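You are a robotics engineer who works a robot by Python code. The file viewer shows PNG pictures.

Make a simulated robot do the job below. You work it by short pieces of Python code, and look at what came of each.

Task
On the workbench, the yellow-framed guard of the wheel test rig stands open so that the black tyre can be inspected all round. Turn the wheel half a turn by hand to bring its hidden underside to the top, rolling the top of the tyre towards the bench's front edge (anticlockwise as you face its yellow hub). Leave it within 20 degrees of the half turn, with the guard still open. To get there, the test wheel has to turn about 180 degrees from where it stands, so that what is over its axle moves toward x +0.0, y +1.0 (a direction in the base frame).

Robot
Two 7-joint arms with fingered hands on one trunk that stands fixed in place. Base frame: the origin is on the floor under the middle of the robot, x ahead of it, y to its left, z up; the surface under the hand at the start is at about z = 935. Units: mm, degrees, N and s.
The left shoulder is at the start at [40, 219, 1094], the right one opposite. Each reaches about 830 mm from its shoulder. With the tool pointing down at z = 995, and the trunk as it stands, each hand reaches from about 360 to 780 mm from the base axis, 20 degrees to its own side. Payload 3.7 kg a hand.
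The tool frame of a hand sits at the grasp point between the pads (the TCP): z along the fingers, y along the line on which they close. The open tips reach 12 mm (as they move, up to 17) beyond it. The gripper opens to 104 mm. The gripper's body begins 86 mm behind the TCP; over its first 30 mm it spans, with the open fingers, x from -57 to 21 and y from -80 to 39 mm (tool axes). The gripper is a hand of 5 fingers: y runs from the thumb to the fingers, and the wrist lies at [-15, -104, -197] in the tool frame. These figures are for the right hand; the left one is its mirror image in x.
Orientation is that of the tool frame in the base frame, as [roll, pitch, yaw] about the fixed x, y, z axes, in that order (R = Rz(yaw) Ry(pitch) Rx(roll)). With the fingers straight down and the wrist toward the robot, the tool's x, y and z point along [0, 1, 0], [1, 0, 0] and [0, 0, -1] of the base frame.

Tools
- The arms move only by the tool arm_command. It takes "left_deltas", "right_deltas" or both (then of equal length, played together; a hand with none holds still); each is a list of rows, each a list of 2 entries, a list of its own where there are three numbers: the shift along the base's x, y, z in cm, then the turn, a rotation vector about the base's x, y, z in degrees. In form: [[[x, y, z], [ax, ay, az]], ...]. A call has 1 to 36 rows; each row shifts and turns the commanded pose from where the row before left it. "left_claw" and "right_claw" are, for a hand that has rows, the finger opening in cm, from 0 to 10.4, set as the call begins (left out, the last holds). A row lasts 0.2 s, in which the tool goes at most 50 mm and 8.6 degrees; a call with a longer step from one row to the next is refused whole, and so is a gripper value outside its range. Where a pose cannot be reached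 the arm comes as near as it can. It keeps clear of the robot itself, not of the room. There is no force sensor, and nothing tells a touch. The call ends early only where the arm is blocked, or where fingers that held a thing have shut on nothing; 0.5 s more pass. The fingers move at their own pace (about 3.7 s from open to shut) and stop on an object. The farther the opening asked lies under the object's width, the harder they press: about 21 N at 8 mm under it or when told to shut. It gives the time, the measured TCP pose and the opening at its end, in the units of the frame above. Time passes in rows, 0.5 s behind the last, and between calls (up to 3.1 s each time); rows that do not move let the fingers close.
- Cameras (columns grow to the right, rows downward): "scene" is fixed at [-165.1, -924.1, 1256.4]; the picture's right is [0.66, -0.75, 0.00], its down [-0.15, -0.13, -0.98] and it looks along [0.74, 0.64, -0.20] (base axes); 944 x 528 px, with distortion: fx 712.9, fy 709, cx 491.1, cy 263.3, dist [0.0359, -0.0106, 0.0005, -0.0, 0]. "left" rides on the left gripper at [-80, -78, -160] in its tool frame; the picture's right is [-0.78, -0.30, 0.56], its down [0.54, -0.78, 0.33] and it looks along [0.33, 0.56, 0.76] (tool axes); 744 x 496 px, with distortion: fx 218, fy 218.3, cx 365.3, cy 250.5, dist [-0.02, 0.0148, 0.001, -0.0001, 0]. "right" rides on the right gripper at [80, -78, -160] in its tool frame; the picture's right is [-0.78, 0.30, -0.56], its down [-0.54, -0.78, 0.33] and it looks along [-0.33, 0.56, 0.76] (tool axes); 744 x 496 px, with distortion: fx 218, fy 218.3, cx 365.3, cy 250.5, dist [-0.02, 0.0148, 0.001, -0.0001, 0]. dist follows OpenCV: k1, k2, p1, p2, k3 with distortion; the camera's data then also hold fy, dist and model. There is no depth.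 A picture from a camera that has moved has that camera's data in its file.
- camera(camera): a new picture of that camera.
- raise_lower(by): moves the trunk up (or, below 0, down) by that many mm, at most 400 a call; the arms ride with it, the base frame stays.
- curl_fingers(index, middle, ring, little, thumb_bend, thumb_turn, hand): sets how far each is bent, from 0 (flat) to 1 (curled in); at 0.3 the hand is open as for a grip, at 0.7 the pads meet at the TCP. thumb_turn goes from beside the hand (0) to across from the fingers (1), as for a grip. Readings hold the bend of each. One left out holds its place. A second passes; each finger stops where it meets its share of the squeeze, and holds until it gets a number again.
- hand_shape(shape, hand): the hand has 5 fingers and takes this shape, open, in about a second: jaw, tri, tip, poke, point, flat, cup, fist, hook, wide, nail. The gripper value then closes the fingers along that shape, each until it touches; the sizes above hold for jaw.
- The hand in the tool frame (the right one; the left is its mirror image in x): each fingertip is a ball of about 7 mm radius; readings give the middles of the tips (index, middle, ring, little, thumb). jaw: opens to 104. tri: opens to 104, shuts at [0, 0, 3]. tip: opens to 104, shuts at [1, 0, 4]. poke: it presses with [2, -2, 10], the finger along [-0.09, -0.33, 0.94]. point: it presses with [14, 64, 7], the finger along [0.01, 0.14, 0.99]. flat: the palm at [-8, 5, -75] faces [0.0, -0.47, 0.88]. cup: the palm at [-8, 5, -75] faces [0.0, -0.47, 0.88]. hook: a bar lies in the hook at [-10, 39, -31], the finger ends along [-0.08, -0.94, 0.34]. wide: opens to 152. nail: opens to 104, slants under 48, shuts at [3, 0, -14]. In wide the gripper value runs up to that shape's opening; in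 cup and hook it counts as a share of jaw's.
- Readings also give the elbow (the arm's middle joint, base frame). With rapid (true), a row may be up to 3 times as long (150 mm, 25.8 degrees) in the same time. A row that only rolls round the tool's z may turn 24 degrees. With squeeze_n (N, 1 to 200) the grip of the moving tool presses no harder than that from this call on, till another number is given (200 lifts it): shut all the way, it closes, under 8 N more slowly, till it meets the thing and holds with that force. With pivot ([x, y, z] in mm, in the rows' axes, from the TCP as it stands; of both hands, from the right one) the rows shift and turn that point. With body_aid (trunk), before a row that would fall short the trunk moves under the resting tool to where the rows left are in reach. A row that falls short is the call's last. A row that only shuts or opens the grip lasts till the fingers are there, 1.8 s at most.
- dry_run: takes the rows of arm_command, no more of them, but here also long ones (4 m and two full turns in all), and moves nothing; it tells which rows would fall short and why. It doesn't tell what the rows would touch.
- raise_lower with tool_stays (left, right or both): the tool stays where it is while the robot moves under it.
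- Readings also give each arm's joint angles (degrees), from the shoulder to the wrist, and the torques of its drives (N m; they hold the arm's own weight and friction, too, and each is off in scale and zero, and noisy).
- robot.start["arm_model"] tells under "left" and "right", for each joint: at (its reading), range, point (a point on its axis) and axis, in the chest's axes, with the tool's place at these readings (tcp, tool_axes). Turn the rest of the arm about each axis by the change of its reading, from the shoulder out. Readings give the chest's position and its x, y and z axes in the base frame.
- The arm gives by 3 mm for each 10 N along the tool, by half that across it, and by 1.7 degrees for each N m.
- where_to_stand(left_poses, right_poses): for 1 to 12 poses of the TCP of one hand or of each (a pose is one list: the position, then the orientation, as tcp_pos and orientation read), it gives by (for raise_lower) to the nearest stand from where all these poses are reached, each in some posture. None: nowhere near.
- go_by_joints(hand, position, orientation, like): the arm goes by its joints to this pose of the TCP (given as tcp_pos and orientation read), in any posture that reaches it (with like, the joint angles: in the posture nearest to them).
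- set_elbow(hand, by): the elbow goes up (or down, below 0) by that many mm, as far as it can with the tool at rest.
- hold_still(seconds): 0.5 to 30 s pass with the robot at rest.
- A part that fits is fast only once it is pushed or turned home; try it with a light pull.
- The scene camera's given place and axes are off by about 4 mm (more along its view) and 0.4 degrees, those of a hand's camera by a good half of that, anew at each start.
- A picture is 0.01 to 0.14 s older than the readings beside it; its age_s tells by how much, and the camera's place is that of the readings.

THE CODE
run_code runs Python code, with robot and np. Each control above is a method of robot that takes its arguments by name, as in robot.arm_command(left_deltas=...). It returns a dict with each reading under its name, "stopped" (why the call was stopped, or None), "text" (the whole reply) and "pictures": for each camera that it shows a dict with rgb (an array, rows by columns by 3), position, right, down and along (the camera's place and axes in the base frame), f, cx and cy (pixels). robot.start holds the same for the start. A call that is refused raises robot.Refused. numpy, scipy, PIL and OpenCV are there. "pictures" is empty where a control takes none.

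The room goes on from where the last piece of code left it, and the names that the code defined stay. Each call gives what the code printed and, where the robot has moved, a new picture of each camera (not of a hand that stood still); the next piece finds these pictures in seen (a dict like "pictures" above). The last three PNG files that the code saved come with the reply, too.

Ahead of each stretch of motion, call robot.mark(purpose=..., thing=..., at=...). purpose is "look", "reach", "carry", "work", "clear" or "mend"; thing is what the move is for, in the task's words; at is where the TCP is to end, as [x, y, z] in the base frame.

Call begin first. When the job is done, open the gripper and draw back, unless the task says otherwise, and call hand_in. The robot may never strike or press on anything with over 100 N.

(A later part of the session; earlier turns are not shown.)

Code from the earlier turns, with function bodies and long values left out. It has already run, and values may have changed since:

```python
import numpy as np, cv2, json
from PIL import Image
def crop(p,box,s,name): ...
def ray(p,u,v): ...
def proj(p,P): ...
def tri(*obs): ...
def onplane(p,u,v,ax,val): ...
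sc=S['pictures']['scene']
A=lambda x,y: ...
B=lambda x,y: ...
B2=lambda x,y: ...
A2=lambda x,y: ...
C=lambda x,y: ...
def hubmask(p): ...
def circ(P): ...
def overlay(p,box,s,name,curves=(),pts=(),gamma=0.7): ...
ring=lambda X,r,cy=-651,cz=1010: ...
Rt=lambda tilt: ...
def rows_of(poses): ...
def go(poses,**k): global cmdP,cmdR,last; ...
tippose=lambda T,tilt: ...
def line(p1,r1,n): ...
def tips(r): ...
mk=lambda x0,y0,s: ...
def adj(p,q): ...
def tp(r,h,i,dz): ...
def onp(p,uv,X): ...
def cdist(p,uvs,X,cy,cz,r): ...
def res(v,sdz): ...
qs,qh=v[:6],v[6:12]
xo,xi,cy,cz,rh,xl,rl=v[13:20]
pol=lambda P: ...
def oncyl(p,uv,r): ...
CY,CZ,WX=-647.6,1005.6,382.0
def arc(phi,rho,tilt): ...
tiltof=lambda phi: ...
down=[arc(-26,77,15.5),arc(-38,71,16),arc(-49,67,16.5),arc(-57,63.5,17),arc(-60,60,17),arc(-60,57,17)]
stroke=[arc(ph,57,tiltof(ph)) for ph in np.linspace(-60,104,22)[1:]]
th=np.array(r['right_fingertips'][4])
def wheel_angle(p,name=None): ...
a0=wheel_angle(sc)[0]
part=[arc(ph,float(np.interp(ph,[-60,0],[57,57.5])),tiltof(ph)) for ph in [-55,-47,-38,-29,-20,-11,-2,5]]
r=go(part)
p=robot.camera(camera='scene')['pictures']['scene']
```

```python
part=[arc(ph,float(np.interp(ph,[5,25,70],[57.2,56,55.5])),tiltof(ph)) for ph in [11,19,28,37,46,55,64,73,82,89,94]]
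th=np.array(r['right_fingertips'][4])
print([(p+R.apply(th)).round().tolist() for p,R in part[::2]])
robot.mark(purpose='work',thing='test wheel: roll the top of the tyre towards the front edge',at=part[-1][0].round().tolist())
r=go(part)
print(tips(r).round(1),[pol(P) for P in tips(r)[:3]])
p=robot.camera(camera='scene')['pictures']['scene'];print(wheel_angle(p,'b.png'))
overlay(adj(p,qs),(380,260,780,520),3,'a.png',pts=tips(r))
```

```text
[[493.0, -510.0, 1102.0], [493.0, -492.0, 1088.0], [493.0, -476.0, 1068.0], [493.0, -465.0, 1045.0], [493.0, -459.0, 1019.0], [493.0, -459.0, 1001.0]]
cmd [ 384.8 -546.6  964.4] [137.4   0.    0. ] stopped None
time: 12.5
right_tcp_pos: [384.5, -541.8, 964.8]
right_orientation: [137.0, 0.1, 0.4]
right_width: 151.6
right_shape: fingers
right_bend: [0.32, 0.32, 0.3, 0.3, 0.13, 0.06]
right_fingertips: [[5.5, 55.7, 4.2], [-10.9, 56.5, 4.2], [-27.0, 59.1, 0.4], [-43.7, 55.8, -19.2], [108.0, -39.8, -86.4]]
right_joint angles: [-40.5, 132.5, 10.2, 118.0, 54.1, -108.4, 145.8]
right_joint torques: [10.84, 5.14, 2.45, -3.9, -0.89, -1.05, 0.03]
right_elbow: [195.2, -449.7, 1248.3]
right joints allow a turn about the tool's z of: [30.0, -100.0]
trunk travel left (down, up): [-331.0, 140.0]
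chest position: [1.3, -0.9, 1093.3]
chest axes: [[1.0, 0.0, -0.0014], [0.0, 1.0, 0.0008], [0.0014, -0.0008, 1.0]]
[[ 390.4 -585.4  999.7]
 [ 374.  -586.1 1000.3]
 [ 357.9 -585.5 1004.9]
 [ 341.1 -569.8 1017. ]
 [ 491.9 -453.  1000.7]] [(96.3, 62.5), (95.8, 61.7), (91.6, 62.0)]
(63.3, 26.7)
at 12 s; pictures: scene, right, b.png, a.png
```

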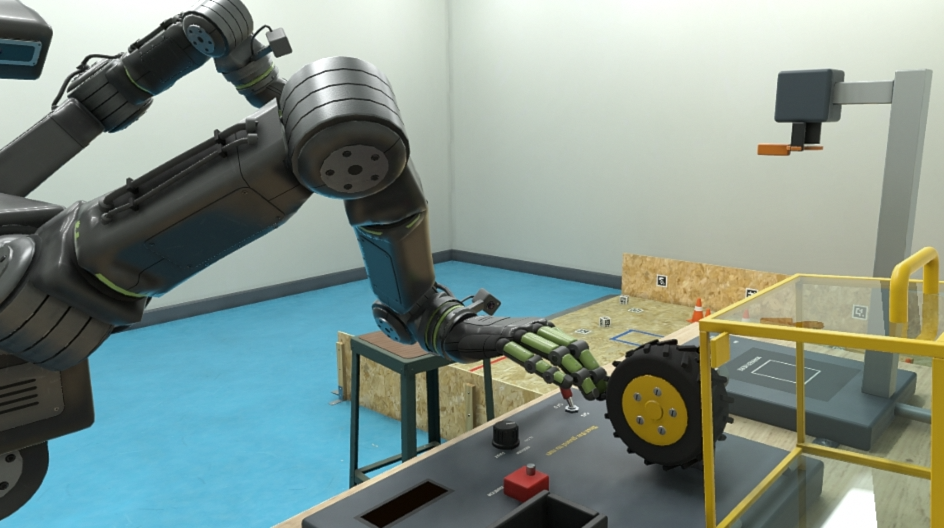

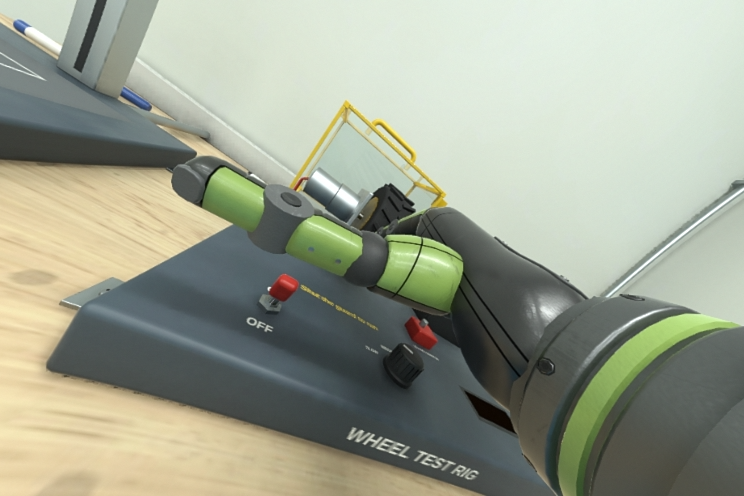

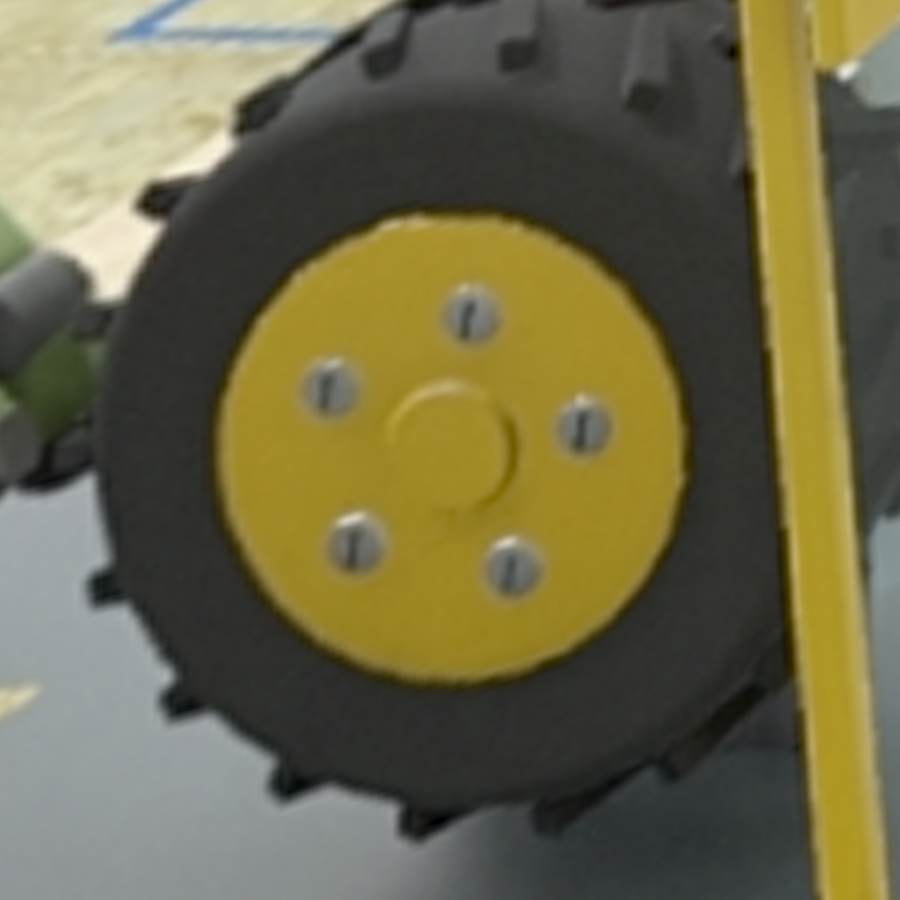

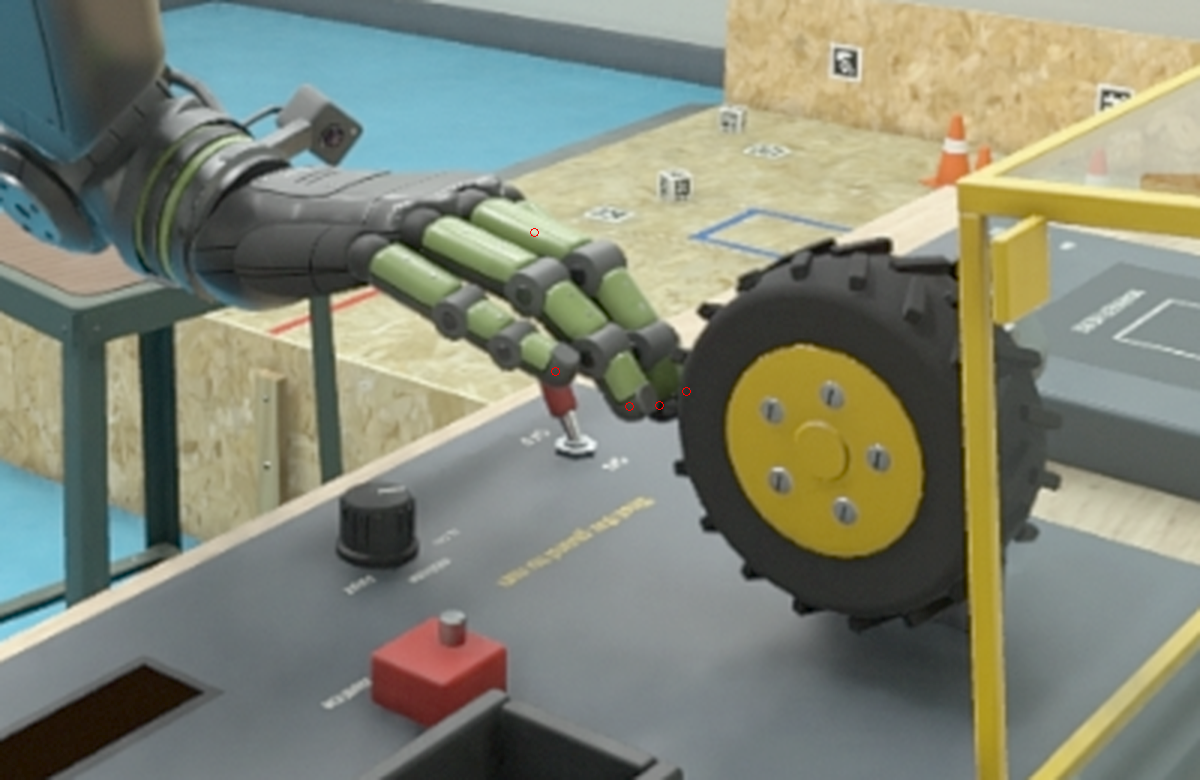

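```python
fin=[arc(98,56,tiltof(98)),arc(102,56.5,tiltof(102))]
back=[arc(102,63,44),arc(100,73,43)]+[tippose([WX,y,z],tl) for y,z,tl in [(-564,1005,40),(-555,1028,36),(-549,1058,31),(-545,1090,26),(-543,1115,22),(-542,1128,20)]]
d=robot.dry_run(right_deltas=rows_of(fin+back))['text'];print(d)
if d.startswith('every row'):
    robot.mark(purpose='work',thing='test wheel: finish the half turn',at=fin[-1][0].round().tolist())
    go(fin)
    a=wheel_angle(robot.camera(camera='scene')['pictures']['scene'])[0];turn=144+(a-a0)%72;print('turn',turn)
    if abs(turn-180)<10 and not last['stopped']:
        robot.mark(purpose='clear',thing='test wheel',at=back[-1][0].round().tolist())
        go(back)
        p=robot.camera(camera='scene')['pictures']['scene'];print('turn',144+(wheel_angle(p,'b.png')[0]-a0)%72)
```

```text
every row is in reach
right fingertips at the last pose, as now bent (base frame): [[391.0, -538.0, 1127.0], [374.0, -539.0, 1128.0], [358.0, -540.0, 1132.0], [341.0, -531.0, 1149.0], [493.0, -417.0, 1179.0]]
cmd [ 384.8 -547.9  955.2] [135.7   0.    0. ] stopped None
time: 13.4
right_tcp_pos: [384.1, -545.2, 954.6]
right_orientation: [135.5, 0.2, 0.3]
right_width: 151.2
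right_shape: fingers
right_bend: [0.33, 0.31, 0.3, 0.3, 0.13, 0.06]
right_fingertips: [[6.1, 57.0, 2.9], [-10.9, 56.5, 4.2], [-27.0, 59.1, 0.4], [-43.7, 55.8, -19.2], [108.0, -39.8, -86.4]]
right_joint angles: [-43.6, 133.1, 10.4, 117.4, 53.2, -109.2, 148.1]
right_joint torques: [10.79, 5.9, 2.72, -2.86, -0.63, -1.26, 0.09]
right_elbow: [208.0, -448.1, 1241.6]
right joints allow a turn about the tool's z of: [30.0, -100.0]
trunk travel left (down, up): [-331.0, 140.0]
chest position: [1.8, -1.8, 1094.1]
chest axes: [[1.0, -0.0001, -0.0017], [0.0001, 1.0, 0.0015], [0.0017, -0.0015, 1.0]]
turn 180.9
cmd [ 384.8 -485.6 1111.1] [160.   0.   0.] stopped None
time: 15.6
right_tcp_pos: [385.7, -483.7, 1110.3]
right_orientation: [160.2, 0.2, 0.2]
right_width: 151.9
right_shape: fingers
right_bend: [0.31, 0.3, 0.3, 0.3, 0.13, 0.06]
right_fingertips: [[6.1, 57.8, 1.9], [-10.4, 59.1, 4.2], [-27.0, 59.1, 0.4], [-43.7, 55.8, -19.2], [108.0, -39.8, -86.4]]
right_joint angles: [-13.0, 133.6, 20.4, 110.4, 81.0, -106.8, 116.5]
right_joint torques: [7.6, 7.81, 4.12, -3.73, -1.14, -0.39, 0.11]
right_elbow: [109.8, -443.9, 1309.4]
right joints allow a turn about the tool's z of: [50.0, -230.0]
trunk travel left (down, up): [-331.0, 140.0]
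chest position: [1.3, -2.1, 1094.3]
chest axes: [[1.0, 0.0, -0.0012], [0.0, 1.0, 0.0018], [0.0012, -0.0018, 1.0]]
turn 180.9
at 16 s; pictures: scene, right, b.png
```

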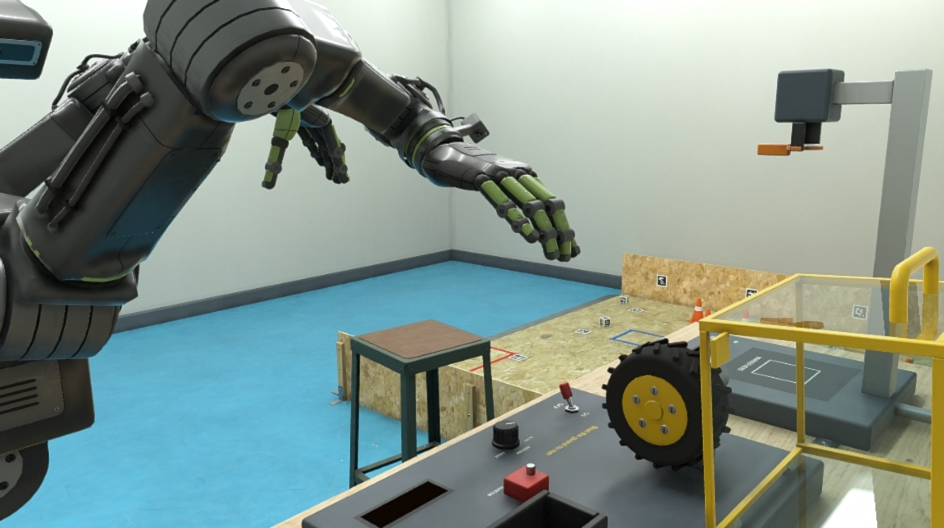

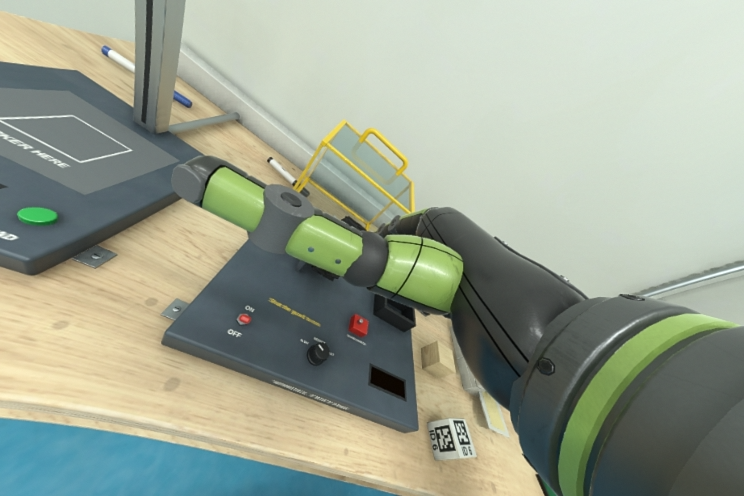

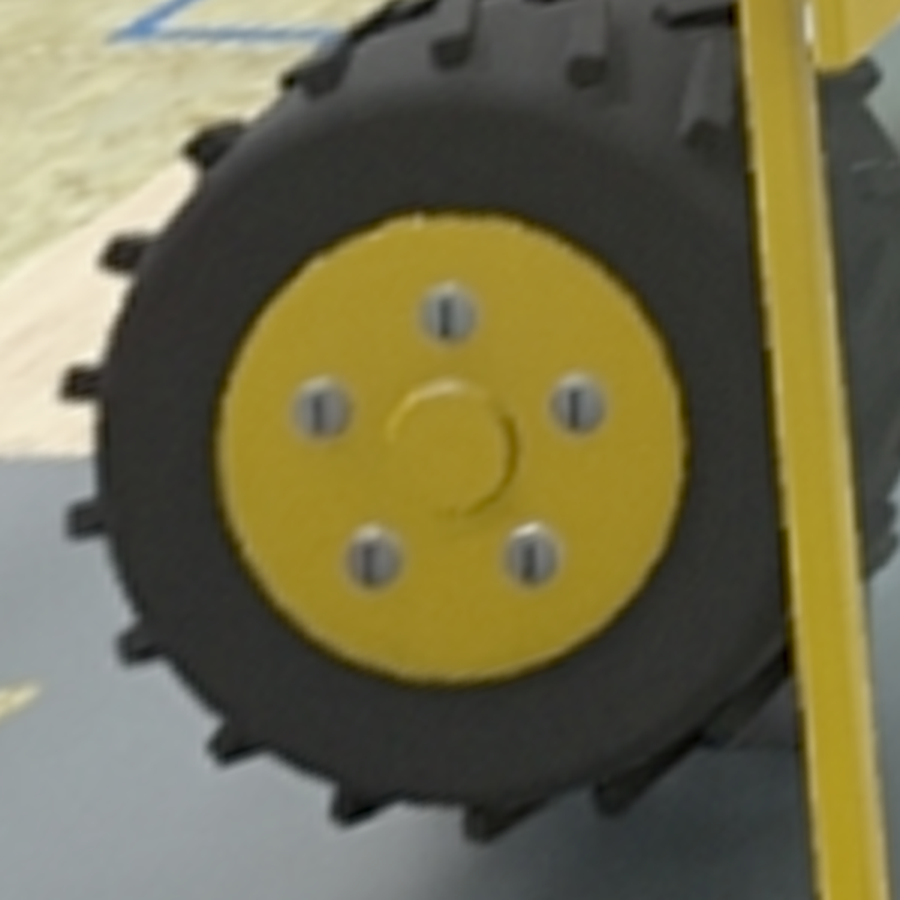

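Request:
hand_in()

```text
Handed in.
```

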